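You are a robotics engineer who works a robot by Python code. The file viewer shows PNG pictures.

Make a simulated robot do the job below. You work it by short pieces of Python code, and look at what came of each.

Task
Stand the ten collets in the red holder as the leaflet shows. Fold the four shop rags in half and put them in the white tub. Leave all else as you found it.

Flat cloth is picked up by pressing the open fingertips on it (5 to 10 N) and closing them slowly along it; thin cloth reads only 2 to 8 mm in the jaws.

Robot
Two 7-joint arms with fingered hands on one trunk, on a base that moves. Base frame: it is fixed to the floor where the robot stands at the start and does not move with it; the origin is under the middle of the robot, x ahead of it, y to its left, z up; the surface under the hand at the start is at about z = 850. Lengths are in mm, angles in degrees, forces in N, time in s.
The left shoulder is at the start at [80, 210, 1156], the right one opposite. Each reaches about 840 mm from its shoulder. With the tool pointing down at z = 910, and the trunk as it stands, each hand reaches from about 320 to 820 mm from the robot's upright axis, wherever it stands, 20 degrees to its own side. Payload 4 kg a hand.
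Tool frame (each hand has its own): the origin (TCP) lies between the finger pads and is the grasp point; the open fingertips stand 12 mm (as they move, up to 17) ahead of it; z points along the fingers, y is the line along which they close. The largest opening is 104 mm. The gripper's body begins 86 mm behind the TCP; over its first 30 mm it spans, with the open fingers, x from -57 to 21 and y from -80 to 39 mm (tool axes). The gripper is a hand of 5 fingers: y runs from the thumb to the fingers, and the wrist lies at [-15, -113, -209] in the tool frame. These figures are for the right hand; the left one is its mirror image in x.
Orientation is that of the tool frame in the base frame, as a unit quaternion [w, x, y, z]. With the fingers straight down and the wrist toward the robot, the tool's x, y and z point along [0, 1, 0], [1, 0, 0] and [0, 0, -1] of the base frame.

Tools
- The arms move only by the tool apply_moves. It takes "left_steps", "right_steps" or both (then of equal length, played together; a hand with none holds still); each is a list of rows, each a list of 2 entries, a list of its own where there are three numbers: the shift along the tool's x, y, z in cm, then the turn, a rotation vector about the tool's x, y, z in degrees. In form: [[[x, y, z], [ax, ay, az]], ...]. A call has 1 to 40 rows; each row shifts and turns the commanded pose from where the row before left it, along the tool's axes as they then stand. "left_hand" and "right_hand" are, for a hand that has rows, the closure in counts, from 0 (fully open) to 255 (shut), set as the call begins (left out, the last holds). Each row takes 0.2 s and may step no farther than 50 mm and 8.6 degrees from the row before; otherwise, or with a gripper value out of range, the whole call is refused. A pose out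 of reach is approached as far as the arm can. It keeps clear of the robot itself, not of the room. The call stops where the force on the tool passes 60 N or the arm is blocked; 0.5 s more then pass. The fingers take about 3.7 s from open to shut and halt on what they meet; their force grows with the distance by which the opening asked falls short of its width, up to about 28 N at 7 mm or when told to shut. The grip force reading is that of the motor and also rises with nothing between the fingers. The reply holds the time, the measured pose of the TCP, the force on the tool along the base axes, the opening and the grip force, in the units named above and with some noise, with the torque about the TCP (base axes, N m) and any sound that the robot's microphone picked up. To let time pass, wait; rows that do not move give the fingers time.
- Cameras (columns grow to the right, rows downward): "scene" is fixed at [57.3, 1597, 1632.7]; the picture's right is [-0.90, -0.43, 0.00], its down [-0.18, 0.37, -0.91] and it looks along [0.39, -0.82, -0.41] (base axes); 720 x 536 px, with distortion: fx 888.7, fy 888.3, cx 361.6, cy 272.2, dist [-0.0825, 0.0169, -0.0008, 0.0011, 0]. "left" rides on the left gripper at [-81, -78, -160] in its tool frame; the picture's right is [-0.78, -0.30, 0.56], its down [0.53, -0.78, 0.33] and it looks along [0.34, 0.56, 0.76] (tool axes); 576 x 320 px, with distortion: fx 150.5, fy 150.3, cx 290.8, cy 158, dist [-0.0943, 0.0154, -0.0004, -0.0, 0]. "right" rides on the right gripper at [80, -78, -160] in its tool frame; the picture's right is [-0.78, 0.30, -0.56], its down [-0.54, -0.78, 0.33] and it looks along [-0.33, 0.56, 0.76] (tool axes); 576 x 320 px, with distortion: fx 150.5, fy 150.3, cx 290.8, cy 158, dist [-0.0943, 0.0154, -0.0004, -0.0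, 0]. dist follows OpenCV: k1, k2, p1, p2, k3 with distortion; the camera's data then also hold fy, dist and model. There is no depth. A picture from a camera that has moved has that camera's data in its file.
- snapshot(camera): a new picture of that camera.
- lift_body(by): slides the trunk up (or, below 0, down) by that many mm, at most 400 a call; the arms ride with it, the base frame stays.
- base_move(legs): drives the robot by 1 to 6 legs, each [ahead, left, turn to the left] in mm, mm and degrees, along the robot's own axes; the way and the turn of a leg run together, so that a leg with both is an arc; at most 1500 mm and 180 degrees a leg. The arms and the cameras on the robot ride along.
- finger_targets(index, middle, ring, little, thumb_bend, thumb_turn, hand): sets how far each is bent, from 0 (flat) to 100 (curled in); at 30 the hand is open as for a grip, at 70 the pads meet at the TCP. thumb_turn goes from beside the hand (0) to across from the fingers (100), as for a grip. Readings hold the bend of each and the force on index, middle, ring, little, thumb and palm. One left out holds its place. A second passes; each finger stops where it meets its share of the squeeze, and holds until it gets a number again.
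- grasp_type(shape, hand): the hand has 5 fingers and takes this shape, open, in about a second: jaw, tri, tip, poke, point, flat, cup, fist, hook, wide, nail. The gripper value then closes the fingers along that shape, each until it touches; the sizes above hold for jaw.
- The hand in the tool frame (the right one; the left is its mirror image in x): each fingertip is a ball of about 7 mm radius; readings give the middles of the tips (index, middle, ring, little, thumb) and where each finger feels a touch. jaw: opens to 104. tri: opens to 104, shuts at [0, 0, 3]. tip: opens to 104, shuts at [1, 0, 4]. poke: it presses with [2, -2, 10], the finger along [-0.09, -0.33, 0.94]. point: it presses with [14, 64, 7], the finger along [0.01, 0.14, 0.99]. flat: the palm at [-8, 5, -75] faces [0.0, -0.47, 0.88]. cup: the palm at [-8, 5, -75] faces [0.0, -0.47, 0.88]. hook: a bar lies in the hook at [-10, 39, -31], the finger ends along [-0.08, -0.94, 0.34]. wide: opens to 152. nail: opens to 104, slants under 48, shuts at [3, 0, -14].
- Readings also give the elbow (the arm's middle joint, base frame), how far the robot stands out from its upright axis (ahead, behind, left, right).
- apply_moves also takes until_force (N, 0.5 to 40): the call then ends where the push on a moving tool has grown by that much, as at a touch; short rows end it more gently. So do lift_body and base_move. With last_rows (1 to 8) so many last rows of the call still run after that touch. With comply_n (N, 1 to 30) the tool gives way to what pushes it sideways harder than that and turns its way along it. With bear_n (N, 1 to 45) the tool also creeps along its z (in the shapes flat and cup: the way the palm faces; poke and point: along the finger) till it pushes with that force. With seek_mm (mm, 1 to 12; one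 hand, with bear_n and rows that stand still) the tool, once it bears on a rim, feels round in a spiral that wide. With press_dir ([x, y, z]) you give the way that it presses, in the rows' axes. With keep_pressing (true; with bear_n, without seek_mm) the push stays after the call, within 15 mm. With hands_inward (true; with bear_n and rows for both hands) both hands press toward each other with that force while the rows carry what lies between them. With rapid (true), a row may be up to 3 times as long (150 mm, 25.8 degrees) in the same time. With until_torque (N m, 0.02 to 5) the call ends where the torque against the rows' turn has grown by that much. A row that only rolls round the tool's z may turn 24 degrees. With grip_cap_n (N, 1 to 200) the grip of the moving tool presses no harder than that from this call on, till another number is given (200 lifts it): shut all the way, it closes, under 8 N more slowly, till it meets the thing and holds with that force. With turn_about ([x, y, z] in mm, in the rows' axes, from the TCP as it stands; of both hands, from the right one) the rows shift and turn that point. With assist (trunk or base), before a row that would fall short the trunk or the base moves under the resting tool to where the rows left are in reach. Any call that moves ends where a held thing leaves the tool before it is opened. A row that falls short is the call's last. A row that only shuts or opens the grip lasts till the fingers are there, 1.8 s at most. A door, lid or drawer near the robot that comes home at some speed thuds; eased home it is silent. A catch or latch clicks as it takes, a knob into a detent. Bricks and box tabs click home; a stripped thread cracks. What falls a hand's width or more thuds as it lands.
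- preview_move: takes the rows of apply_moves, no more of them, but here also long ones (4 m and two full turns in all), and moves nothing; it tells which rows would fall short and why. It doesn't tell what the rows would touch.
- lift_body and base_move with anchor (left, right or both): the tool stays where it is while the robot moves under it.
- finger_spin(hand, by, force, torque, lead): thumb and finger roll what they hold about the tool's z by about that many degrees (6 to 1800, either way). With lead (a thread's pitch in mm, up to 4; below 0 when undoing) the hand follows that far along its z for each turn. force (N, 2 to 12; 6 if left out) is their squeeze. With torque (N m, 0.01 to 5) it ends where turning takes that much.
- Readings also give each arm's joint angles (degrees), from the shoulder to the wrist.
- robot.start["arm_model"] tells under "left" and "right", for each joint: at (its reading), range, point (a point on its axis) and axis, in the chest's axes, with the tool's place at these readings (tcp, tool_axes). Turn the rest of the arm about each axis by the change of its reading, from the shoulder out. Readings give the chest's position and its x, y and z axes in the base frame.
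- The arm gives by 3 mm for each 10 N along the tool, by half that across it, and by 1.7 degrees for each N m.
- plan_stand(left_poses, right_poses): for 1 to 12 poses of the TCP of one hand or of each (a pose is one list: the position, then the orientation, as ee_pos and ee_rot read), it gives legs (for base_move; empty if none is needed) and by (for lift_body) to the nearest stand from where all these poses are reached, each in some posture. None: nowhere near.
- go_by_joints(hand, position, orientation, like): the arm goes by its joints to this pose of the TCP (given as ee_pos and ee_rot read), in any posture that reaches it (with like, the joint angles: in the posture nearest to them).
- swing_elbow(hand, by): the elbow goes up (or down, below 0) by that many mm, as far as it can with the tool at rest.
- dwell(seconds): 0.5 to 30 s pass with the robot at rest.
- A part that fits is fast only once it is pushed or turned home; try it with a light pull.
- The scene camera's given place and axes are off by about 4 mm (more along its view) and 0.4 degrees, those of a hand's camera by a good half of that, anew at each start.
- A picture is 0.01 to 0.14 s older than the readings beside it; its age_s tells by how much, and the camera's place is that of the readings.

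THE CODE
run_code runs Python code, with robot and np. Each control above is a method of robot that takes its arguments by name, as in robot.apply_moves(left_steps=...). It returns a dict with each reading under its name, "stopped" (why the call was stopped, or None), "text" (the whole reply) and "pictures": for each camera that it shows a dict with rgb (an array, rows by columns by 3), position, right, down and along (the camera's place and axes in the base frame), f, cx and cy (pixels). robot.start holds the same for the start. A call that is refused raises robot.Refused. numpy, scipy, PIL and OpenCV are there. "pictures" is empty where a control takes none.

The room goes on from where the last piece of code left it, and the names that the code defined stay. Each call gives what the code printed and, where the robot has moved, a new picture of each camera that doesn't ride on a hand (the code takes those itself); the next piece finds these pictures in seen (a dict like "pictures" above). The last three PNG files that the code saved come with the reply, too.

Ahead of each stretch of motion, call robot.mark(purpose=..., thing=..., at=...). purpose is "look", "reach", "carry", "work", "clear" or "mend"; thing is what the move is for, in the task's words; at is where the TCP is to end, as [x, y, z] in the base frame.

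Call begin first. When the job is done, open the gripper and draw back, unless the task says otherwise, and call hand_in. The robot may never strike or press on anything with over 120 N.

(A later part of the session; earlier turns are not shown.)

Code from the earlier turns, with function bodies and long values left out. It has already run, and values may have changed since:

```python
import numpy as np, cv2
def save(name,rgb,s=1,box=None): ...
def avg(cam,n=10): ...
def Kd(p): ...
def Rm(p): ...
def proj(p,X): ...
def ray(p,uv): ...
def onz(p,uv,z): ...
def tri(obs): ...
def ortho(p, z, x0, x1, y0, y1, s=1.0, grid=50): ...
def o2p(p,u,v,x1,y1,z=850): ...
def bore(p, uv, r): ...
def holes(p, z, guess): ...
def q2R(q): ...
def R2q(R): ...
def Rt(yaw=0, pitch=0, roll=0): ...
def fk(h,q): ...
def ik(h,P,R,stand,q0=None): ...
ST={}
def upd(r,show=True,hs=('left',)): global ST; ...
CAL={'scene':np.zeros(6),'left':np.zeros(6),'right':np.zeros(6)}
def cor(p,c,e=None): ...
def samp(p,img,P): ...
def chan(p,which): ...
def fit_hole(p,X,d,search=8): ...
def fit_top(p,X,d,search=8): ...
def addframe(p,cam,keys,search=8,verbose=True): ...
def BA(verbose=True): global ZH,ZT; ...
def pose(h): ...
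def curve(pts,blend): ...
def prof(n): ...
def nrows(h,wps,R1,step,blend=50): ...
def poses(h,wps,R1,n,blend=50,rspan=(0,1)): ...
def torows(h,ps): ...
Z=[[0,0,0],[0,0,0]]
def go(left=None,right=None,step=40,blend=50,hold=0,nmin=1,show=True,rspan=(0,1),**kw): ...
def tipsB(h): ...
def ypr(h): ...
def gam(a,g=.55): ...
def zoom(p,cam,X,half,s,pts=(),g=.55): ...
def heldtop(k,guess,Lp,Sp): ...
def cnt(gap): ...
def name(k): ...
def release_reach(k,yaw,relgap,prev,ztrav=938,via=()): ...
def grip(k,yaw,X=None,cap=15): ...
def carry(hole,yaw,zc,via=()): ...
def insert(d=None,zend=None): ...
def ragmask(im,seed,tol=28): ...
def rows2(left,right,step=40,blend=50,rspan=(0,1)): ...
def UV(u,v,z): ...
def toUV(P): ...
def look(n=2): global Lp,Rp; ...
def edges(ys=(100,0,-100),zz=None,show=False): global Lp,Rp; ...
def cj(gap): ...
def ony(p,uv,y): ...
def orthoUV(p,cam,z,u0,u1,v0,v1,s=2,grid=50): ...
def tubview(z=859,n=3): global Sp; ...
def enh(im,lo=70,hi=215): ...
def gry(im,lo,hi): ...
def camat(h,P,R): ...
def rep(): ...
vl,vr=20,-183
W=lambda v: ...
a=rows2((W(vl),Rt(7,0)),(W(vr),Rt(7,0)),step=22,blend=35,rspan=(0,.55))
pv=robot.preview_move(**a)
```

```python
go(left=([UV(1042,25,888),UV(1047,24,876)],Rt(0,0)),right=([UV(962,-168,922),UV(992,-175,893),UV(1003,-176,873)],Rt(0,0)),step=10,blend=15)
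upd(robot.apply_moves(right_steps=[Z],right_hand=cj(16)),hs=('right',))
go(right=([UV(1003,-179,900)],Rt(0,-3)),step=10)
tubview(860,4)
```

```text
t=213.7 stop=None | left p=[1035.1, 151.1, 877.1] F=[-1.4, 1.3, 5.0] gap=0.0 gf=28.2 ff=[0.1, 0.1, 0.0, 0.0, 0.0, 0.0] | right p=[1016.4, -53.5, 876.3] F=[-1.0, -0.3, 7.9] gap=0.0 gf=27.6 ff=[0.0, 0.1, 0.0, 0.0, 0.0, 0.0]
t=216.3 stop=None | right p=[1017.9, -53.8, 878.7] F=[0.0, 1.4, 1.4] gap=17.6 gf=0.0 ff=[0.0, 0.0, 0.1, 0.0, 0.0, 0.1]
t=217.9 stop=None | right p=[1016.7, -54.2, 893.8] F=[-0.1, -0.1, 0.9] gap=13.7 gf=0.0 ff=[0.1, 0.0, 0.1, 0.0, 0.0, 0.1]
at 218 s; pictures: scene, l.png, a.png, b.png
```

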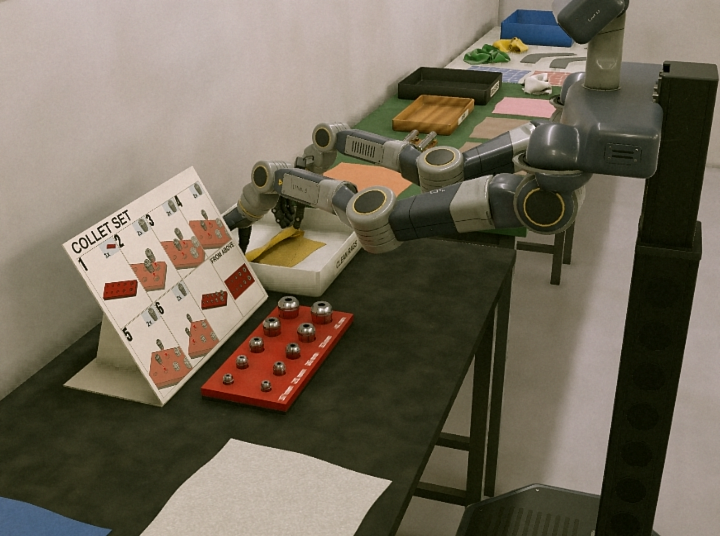

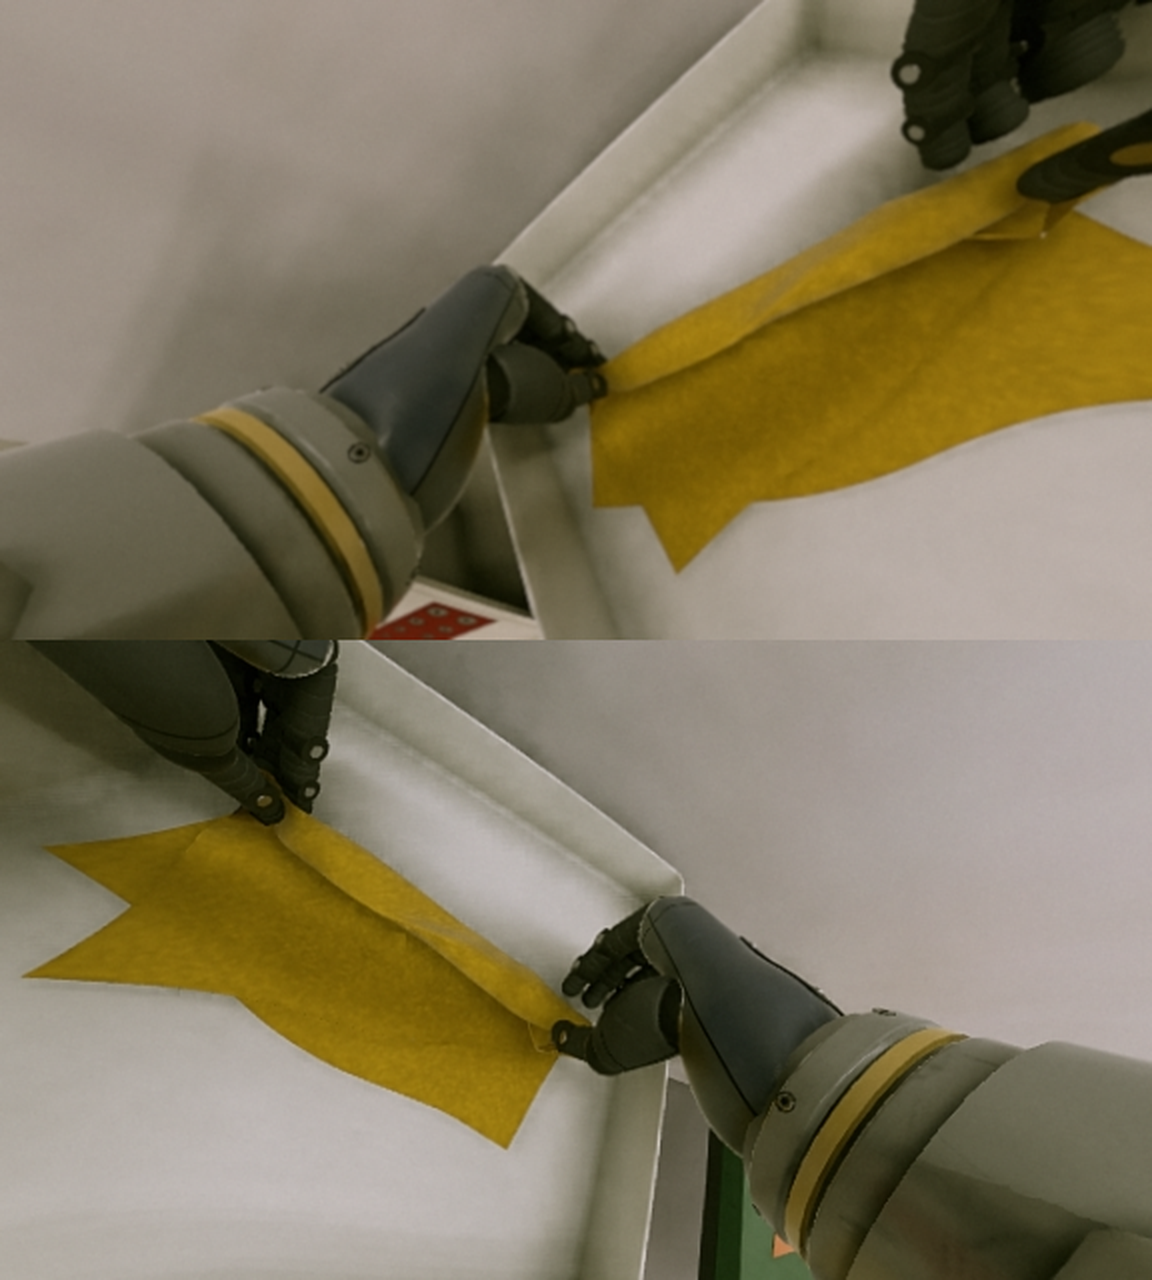

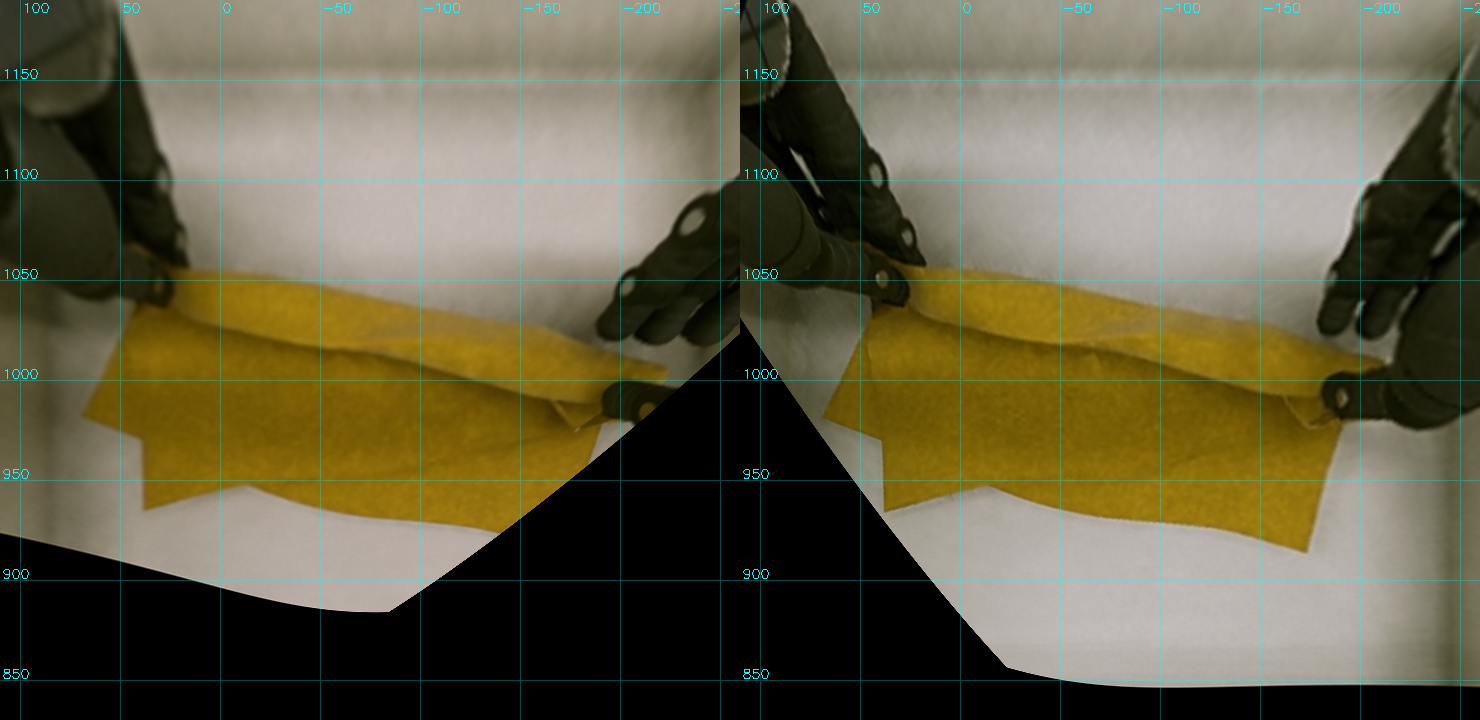

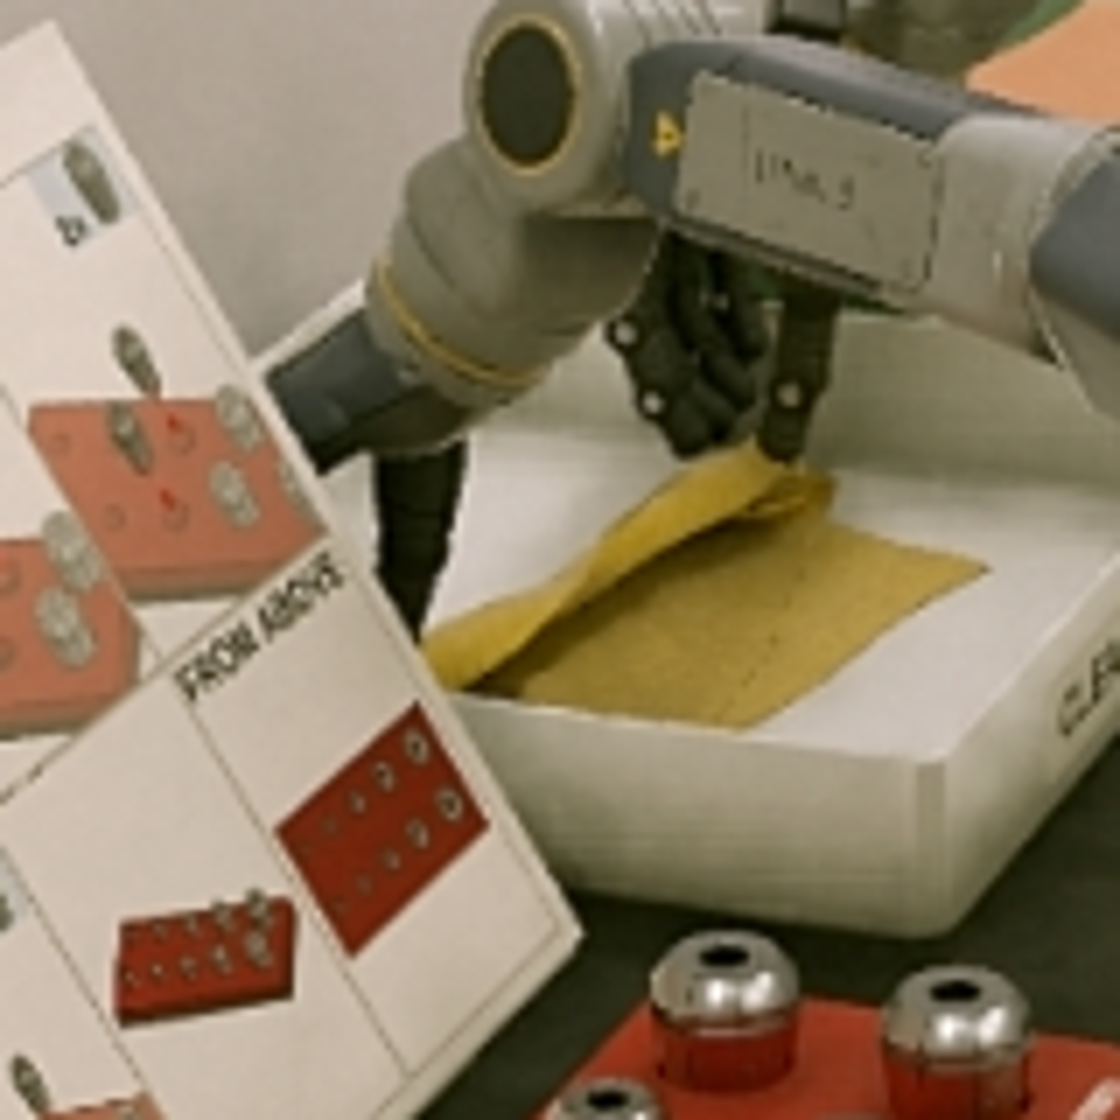

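```python
Lp=avg('left',12); Rp=avg('right',12); Sp=avg('scene',12)
X=UV(1000,-180,868)
gp=[UV(u,v,z) for u in(980,1000,1020) for v in(-180,) for z in(857,877)]
save('a.png',np.hstack([zoom(Lp,'left',X,65,6,gp,.7),zoom(Rp,'right',X,39,10,gp,.7)]))
save('b.png',zoom(Sp,'scene',X,28,18,gp,.8))
print([toUV(t).round(0).tolist() for t in tipsB('right')])
```

```text
[[1018.0, -174.0, 889.0], [1016.0, -190.0, 889.0], [1014.0, -207.0, 893.0], [1015.0, -223.0, 905.0], [986.0, -175.0, 891.0]]
at 218 s; pictures: a.png, b.png
```

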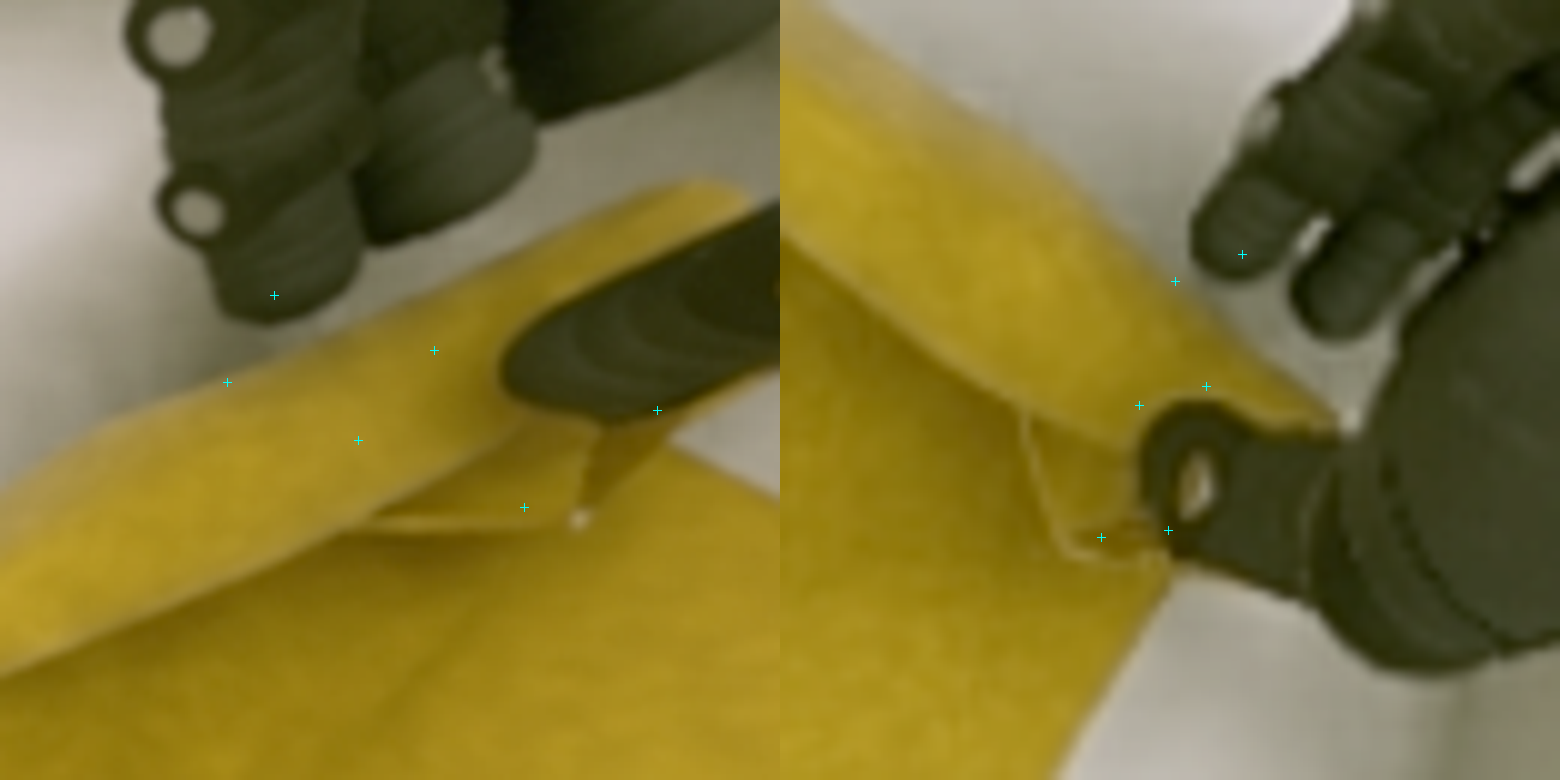

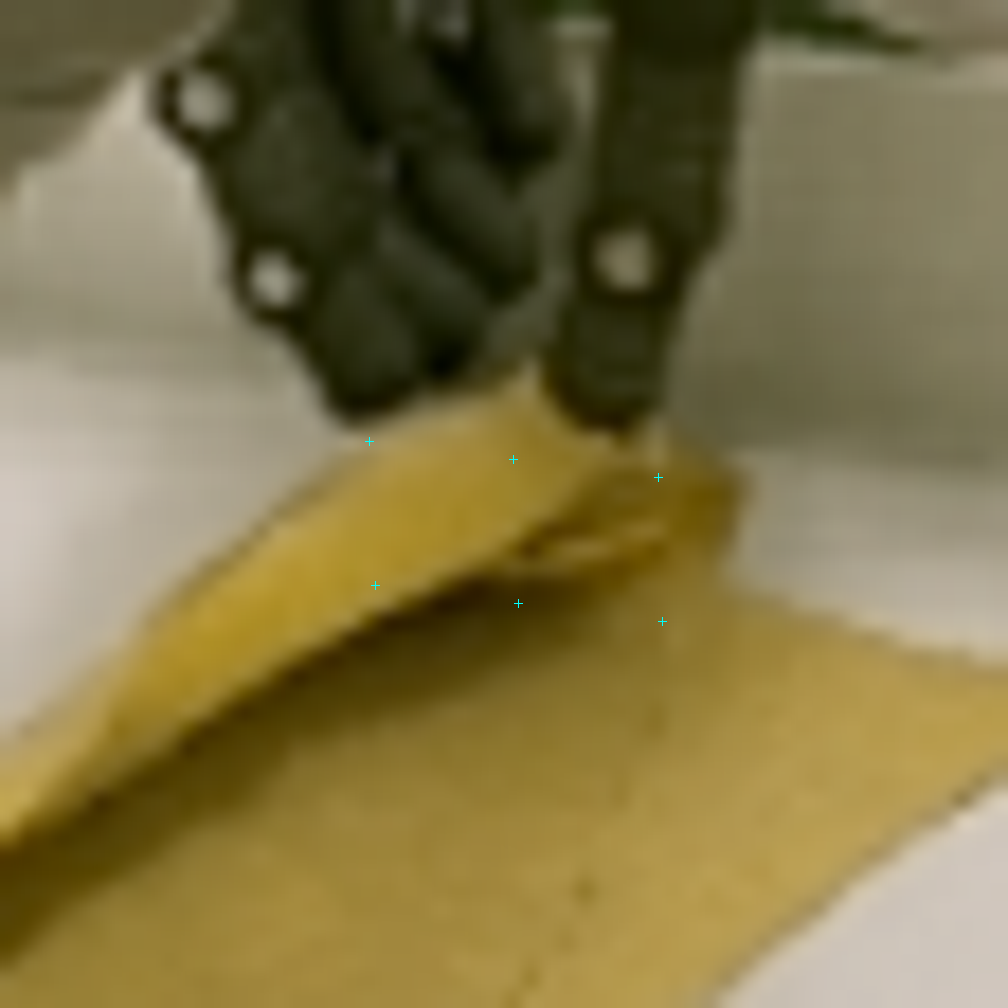

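```python
go(right=([UV(1004,-177,885),UV(1004,-177,873)],Rt(0,-8)),step=6,right_hand=cj(22),hold=1); rep()
upd(robot.apply_moves(right_steps=[Z]*2,right_hand=255),hs=('right',)); rep(); print(ST['right_fingertips'])
look(2); t1=np.hstack([zoom(Lp,'left',X,65,6,[],.7),zoom(Rp,'right',X,39,10,[],.7)]); save('a.png',t1)
```

```text
t=219.2 stop=None | right p=[1018.5, -53.6, 872.8] F=[-0.9, 0.8, 0.6] gap=20.5 gf=0.1 ff=[0.0, 0.0, 0.0, 0.0, 0.1, 0.0]
left M [-0.07, 0.11, -0.08] meanF [-0.98, 1.69, 5.71] [[1051.0, 18.0, 871.0], [1051.0, 35.0, 873.0], [1041.0, 24.0, 873.0]]
right M [-0.09, -0.04, 0.13] meanF [-0.17, 1.57, 1.59] [[1022.0, -173.0, 867.0], [1020.0, -191.0, 866.0], [986.0, -175.0, 873.0]]
t=221.0 stop=None | right p=[1018.1, -53.3, 874.2] F=[-0.9, 1.4, 3.4] gap=0.0 gf=27.6 ff=[0.1, 0.1, 0.0, 0.0, 0.0, 0.0]
left M [-0.08, 0.11, -0.08] meanF [-0.91, 1.73, 5.63] [[1051.0, 18.0, 872.0], [1051.0, 35.0, 873.0], [1041.0, 24.0, 873.0]]
right M [-0.09, 0.06, 0.13] meanF [-0.85, 1.13, 1.81] [[1007.0, -170.0, 870.0], [1007.0, -186.0, 869.0], [993.0, -176.0, 871.0]]
[[6.9, 2.7, 3.8], [-8.3, 5.0, 4.5], [-27.8, 0.0, 0.2], [-43.3, 1.6, -11.9], [-0.3, -10.6, 4.3]]
at 221 s; pictures: scene, l.png, a.png
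```

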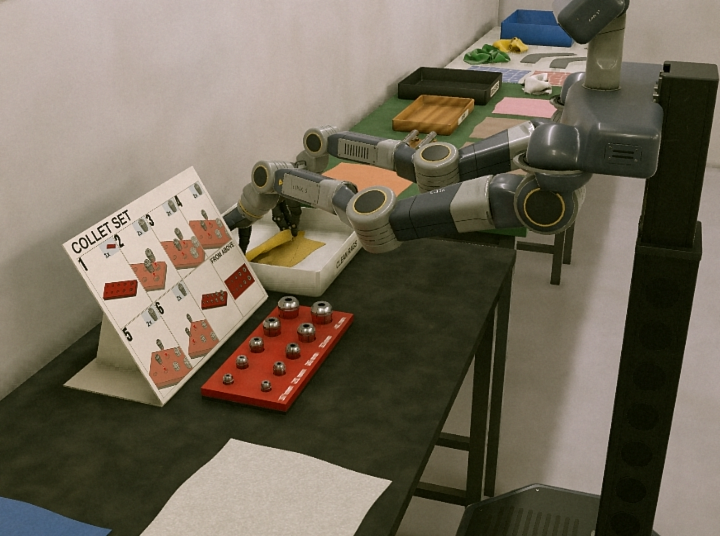

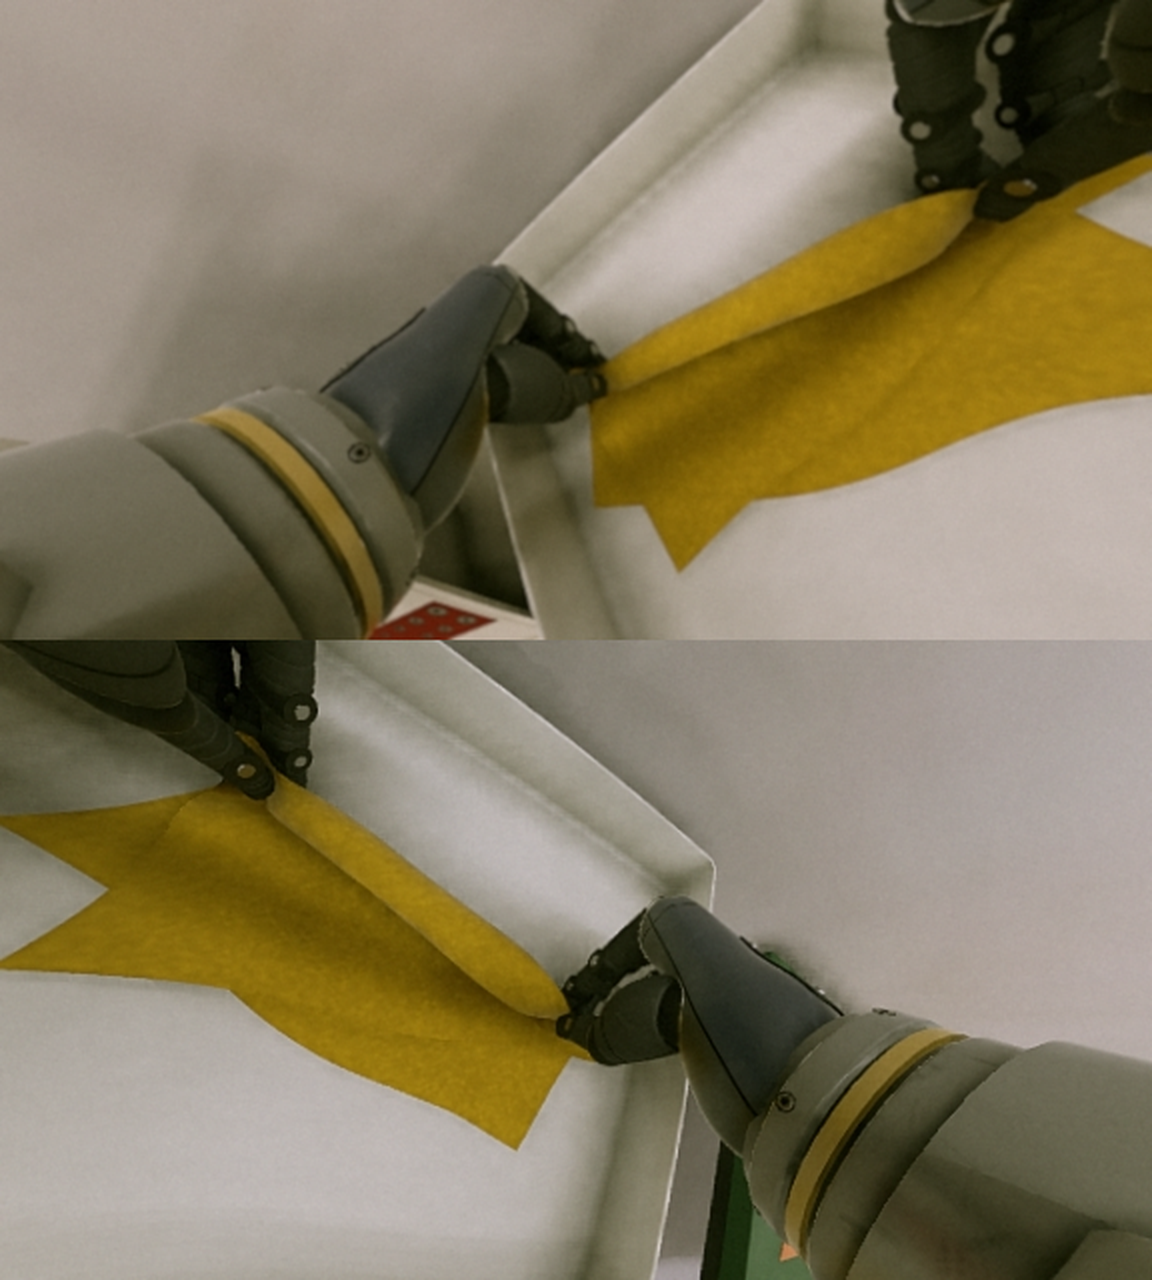

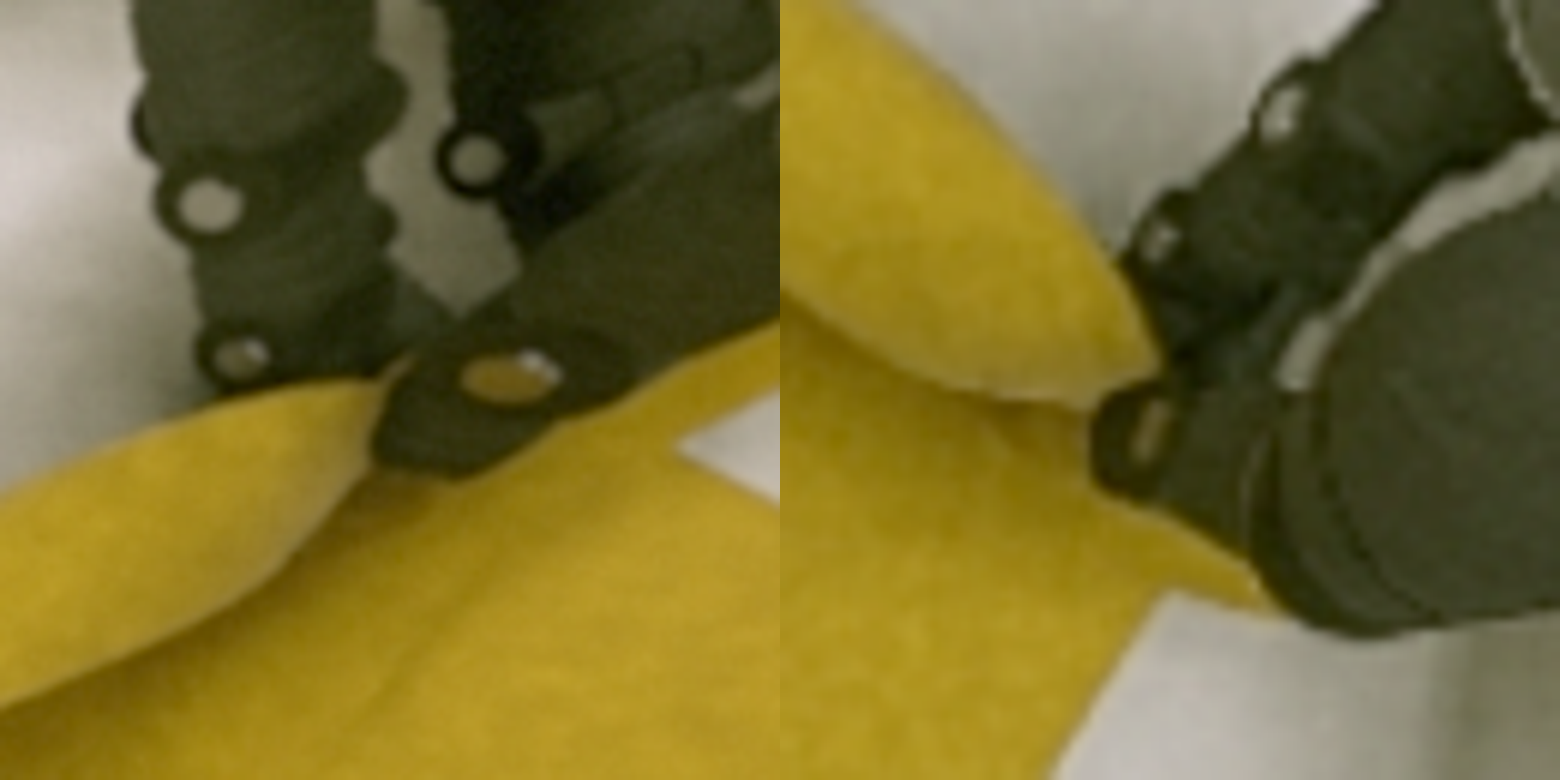

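```python
robot.mark(purpose='mend',thing='yellow shop rag',at=UV(810,20,1040).tolist())
go(left=([UV(1035,23,915),UV(950,20,1020),UV(870,20,1045),UV(800,20,1040)],Rt(7,3)),right=([UV(998,-178,915),UV(935,-183,1020),UV(865,-184,1045),UV(800,-184,1040)],Rt(7,3)),step=16,blend=35,hold=3)
look(3); Sp=avg('scene',3)
save('a.png',zoom(Sp,'scene',UV(800,-80,970),70,8,[],.9))
```

```text
t=226.3 stop=None | left p=[791.3, 118.1, 1038.7] F=[1.5, -0.4, 2.6] gap=0.0 gf=27.8 ff=[0.1, 0.0, 0.0, 0.0, 0.1, 0.0] | right p=[816.5, -85.0, 1038.4] F=[0.9, 0.3, -0.7] gap=0.0 gf=28.3 ff=[0.1, 0.0, 0.0, 0.0, 0.1, 0.0]
at 227 s; pictures: scene, l.png, a.png
```

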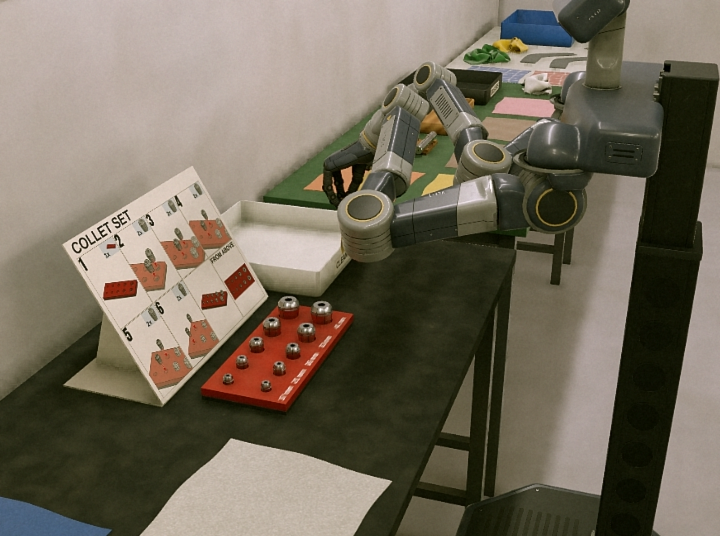

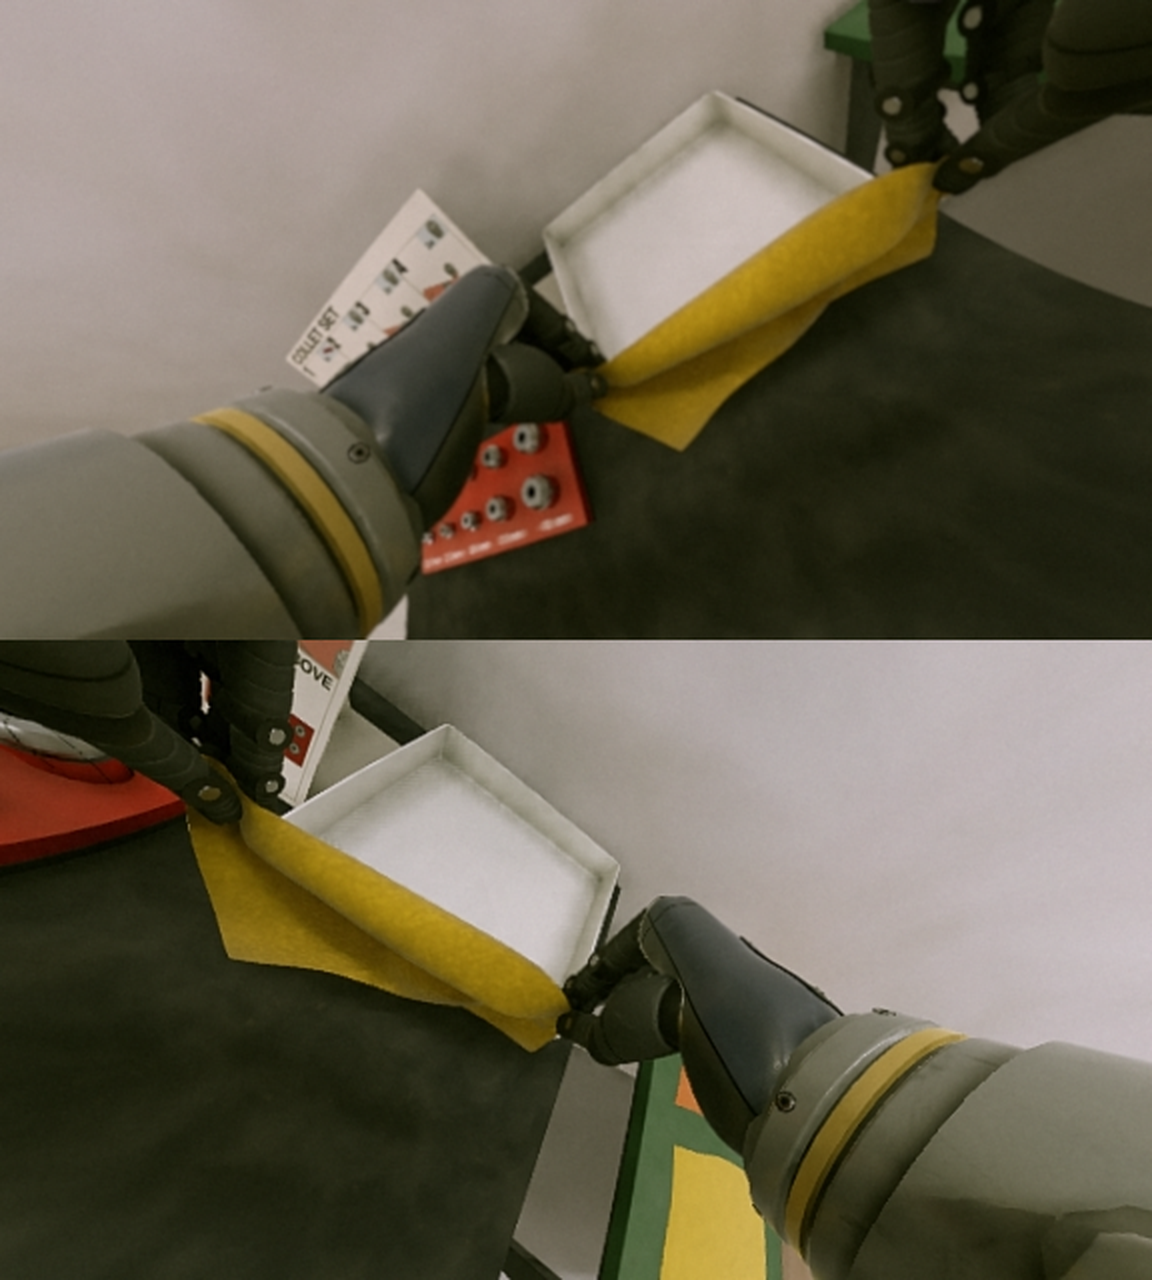

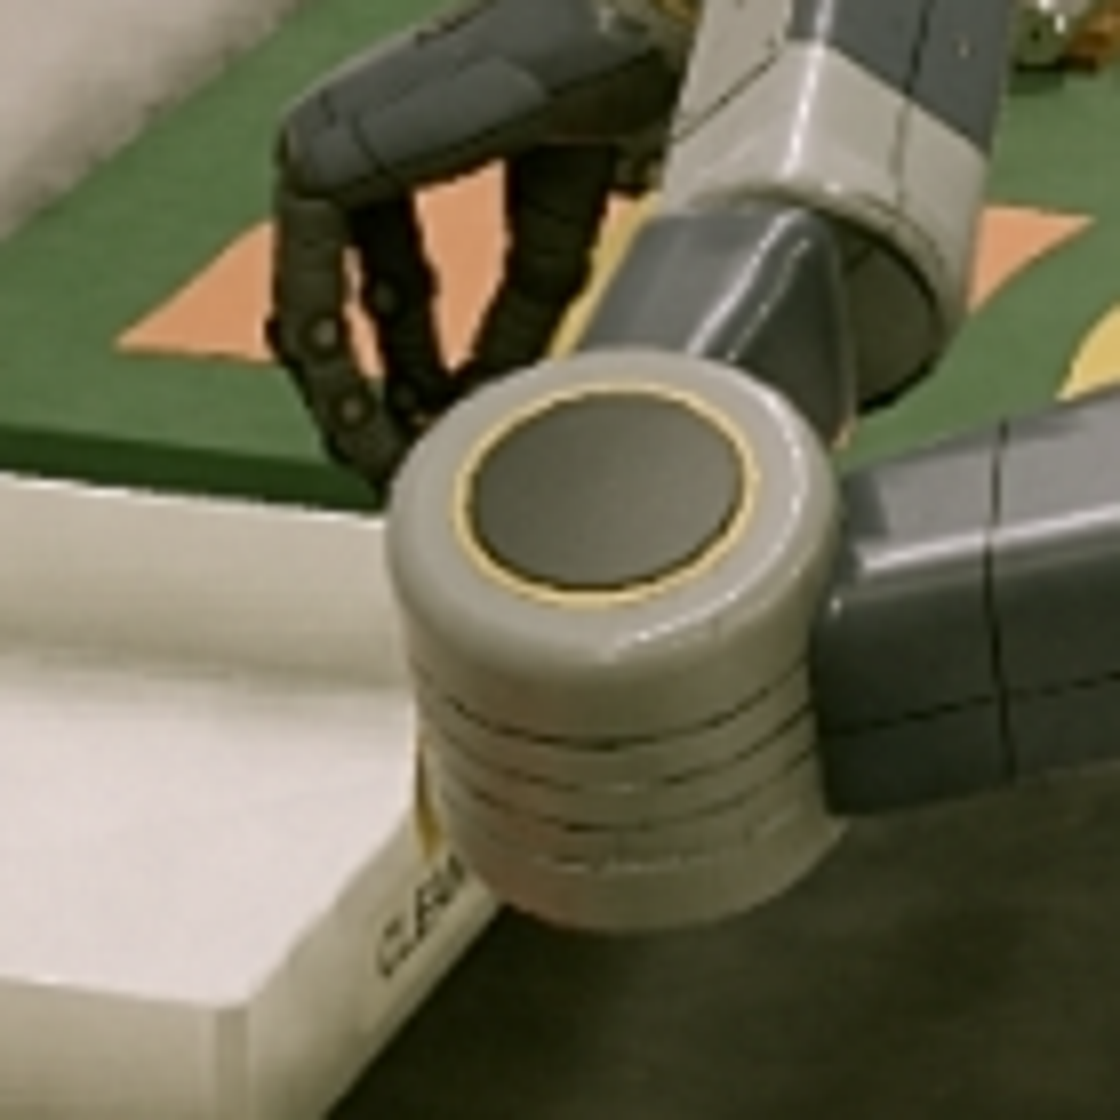

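```python
qL=cor(Lp,CAL['left']); qR=cor(Rp,CAL['right'])
for a_,b_ in (((683,451),(227,318)),((933,254),(531,412))):
    X,res=tri([(qL,np.array(a_)/2-.5),(qR,np.array(b_)/2-.5)]); print(toUV(X).round(0),res)
Lp=avg('left',12); Rp=avg('right',12)
save('a.png',np.hstack([zoom(Lp,'left',UV(800,-160,970),55,7,[],.7),zoom(Rp,'right',UV(800,-160,970),55,7,[],.7)]))
save('b.png',np.hstack([zoom(Lp,'left',UV(800,10,970),55,7,[],.7),zoom(Rp,'right',UV(800,10,970),55,7,[],.7)]))
```

```text
[753.  16. 934.] [array([-0.1, -0.1]), array([-0.2,  0.1])]
[ 789. -199.  953.] [array([-0.4, -0.5]), array([-0.3,  0.4])]
at 227 s; pictures: a.png, b.png
```

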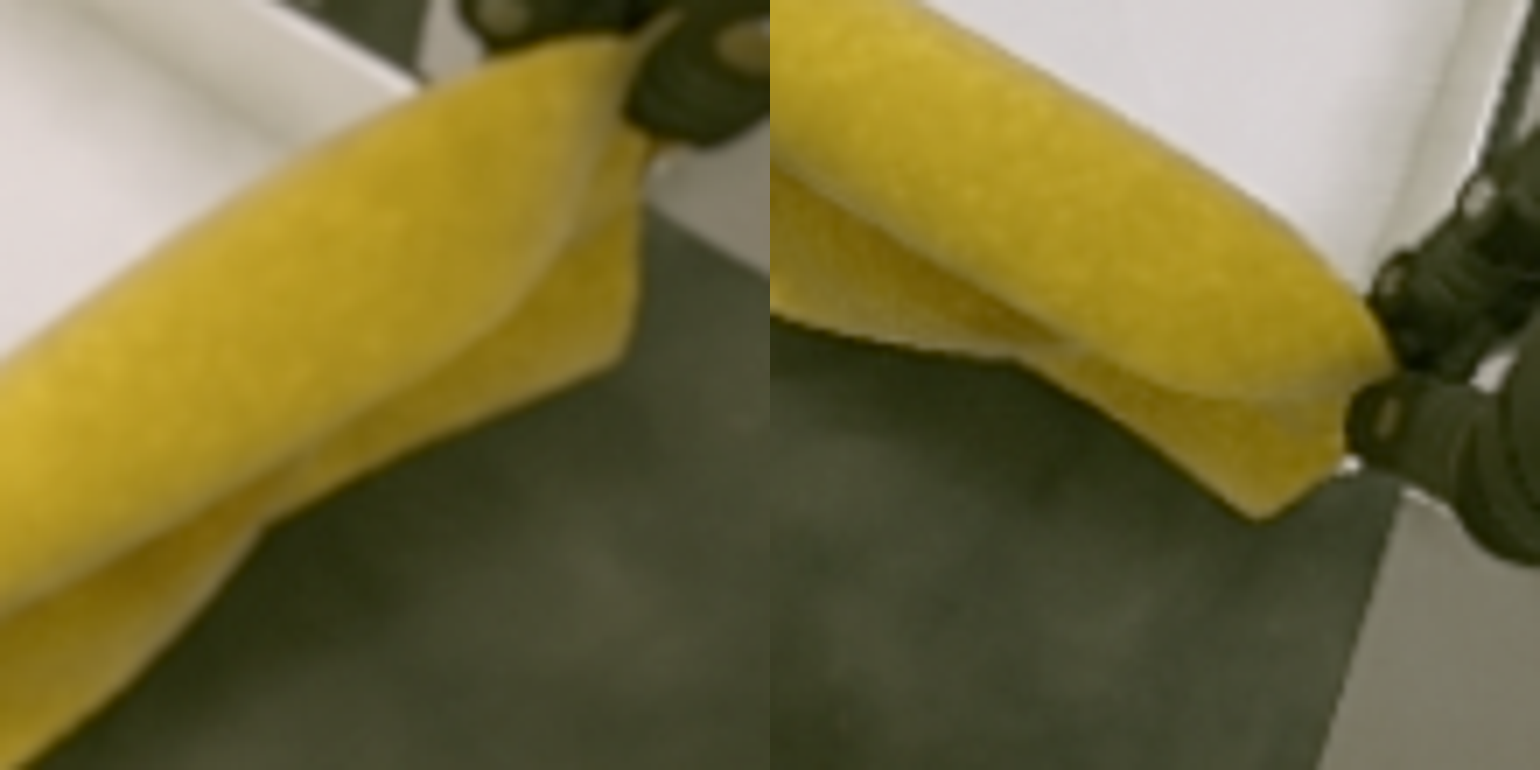

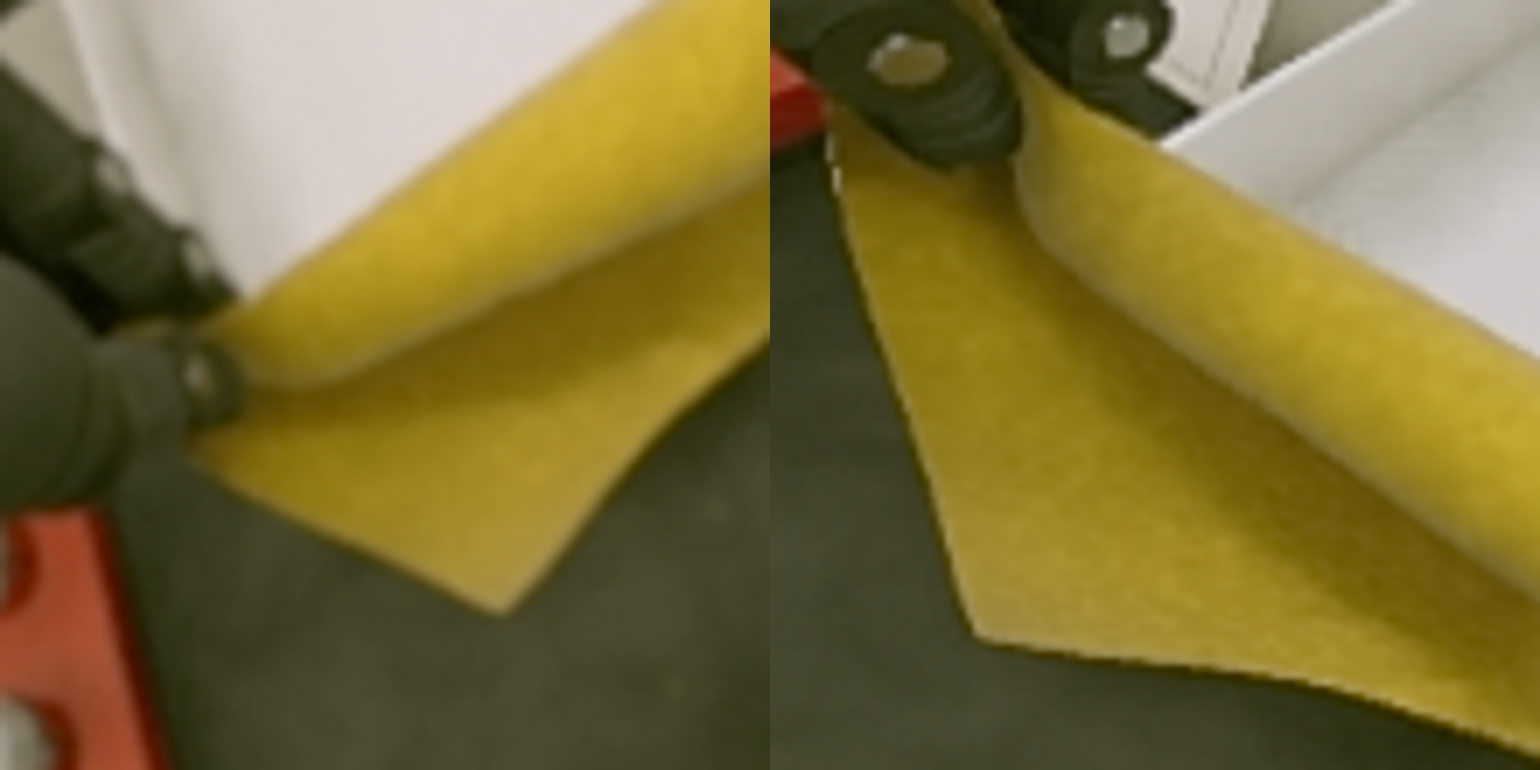

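```python
go(left=([UV(765,20,1005)],Rt(7,12)),right=([UV(765,-184,1005)],Rt(7,12)),step=10,hold=5)
look(6); Sp=avg('scene',3)
save('a.png',np.hstack([zoom(Lp,'left',UV(765,-160,940),55,7,[],.7),zoom(Rp,'right',UV(765,-160,940),55,7,[],.7)]))
```

```text
t=229.1 stop=None | left p=[756.6, 112.7, 1005.9] F=[0.4, 0.4, 2.2] gap=0.0 gf=28.1 ff=[0.1, 0.1, 0.0, 0.0, 0.0, 0.0] | right p=[782.4, -88.8, 1005.5] F=[0.6, -0.4, -0.1] gap=0.0 gf=27.7 ff=[0.1, 0.0, 0.1, 0.0, 0.1, 0.1]
at 229 s; pictures: scene, l.png, a.png
```

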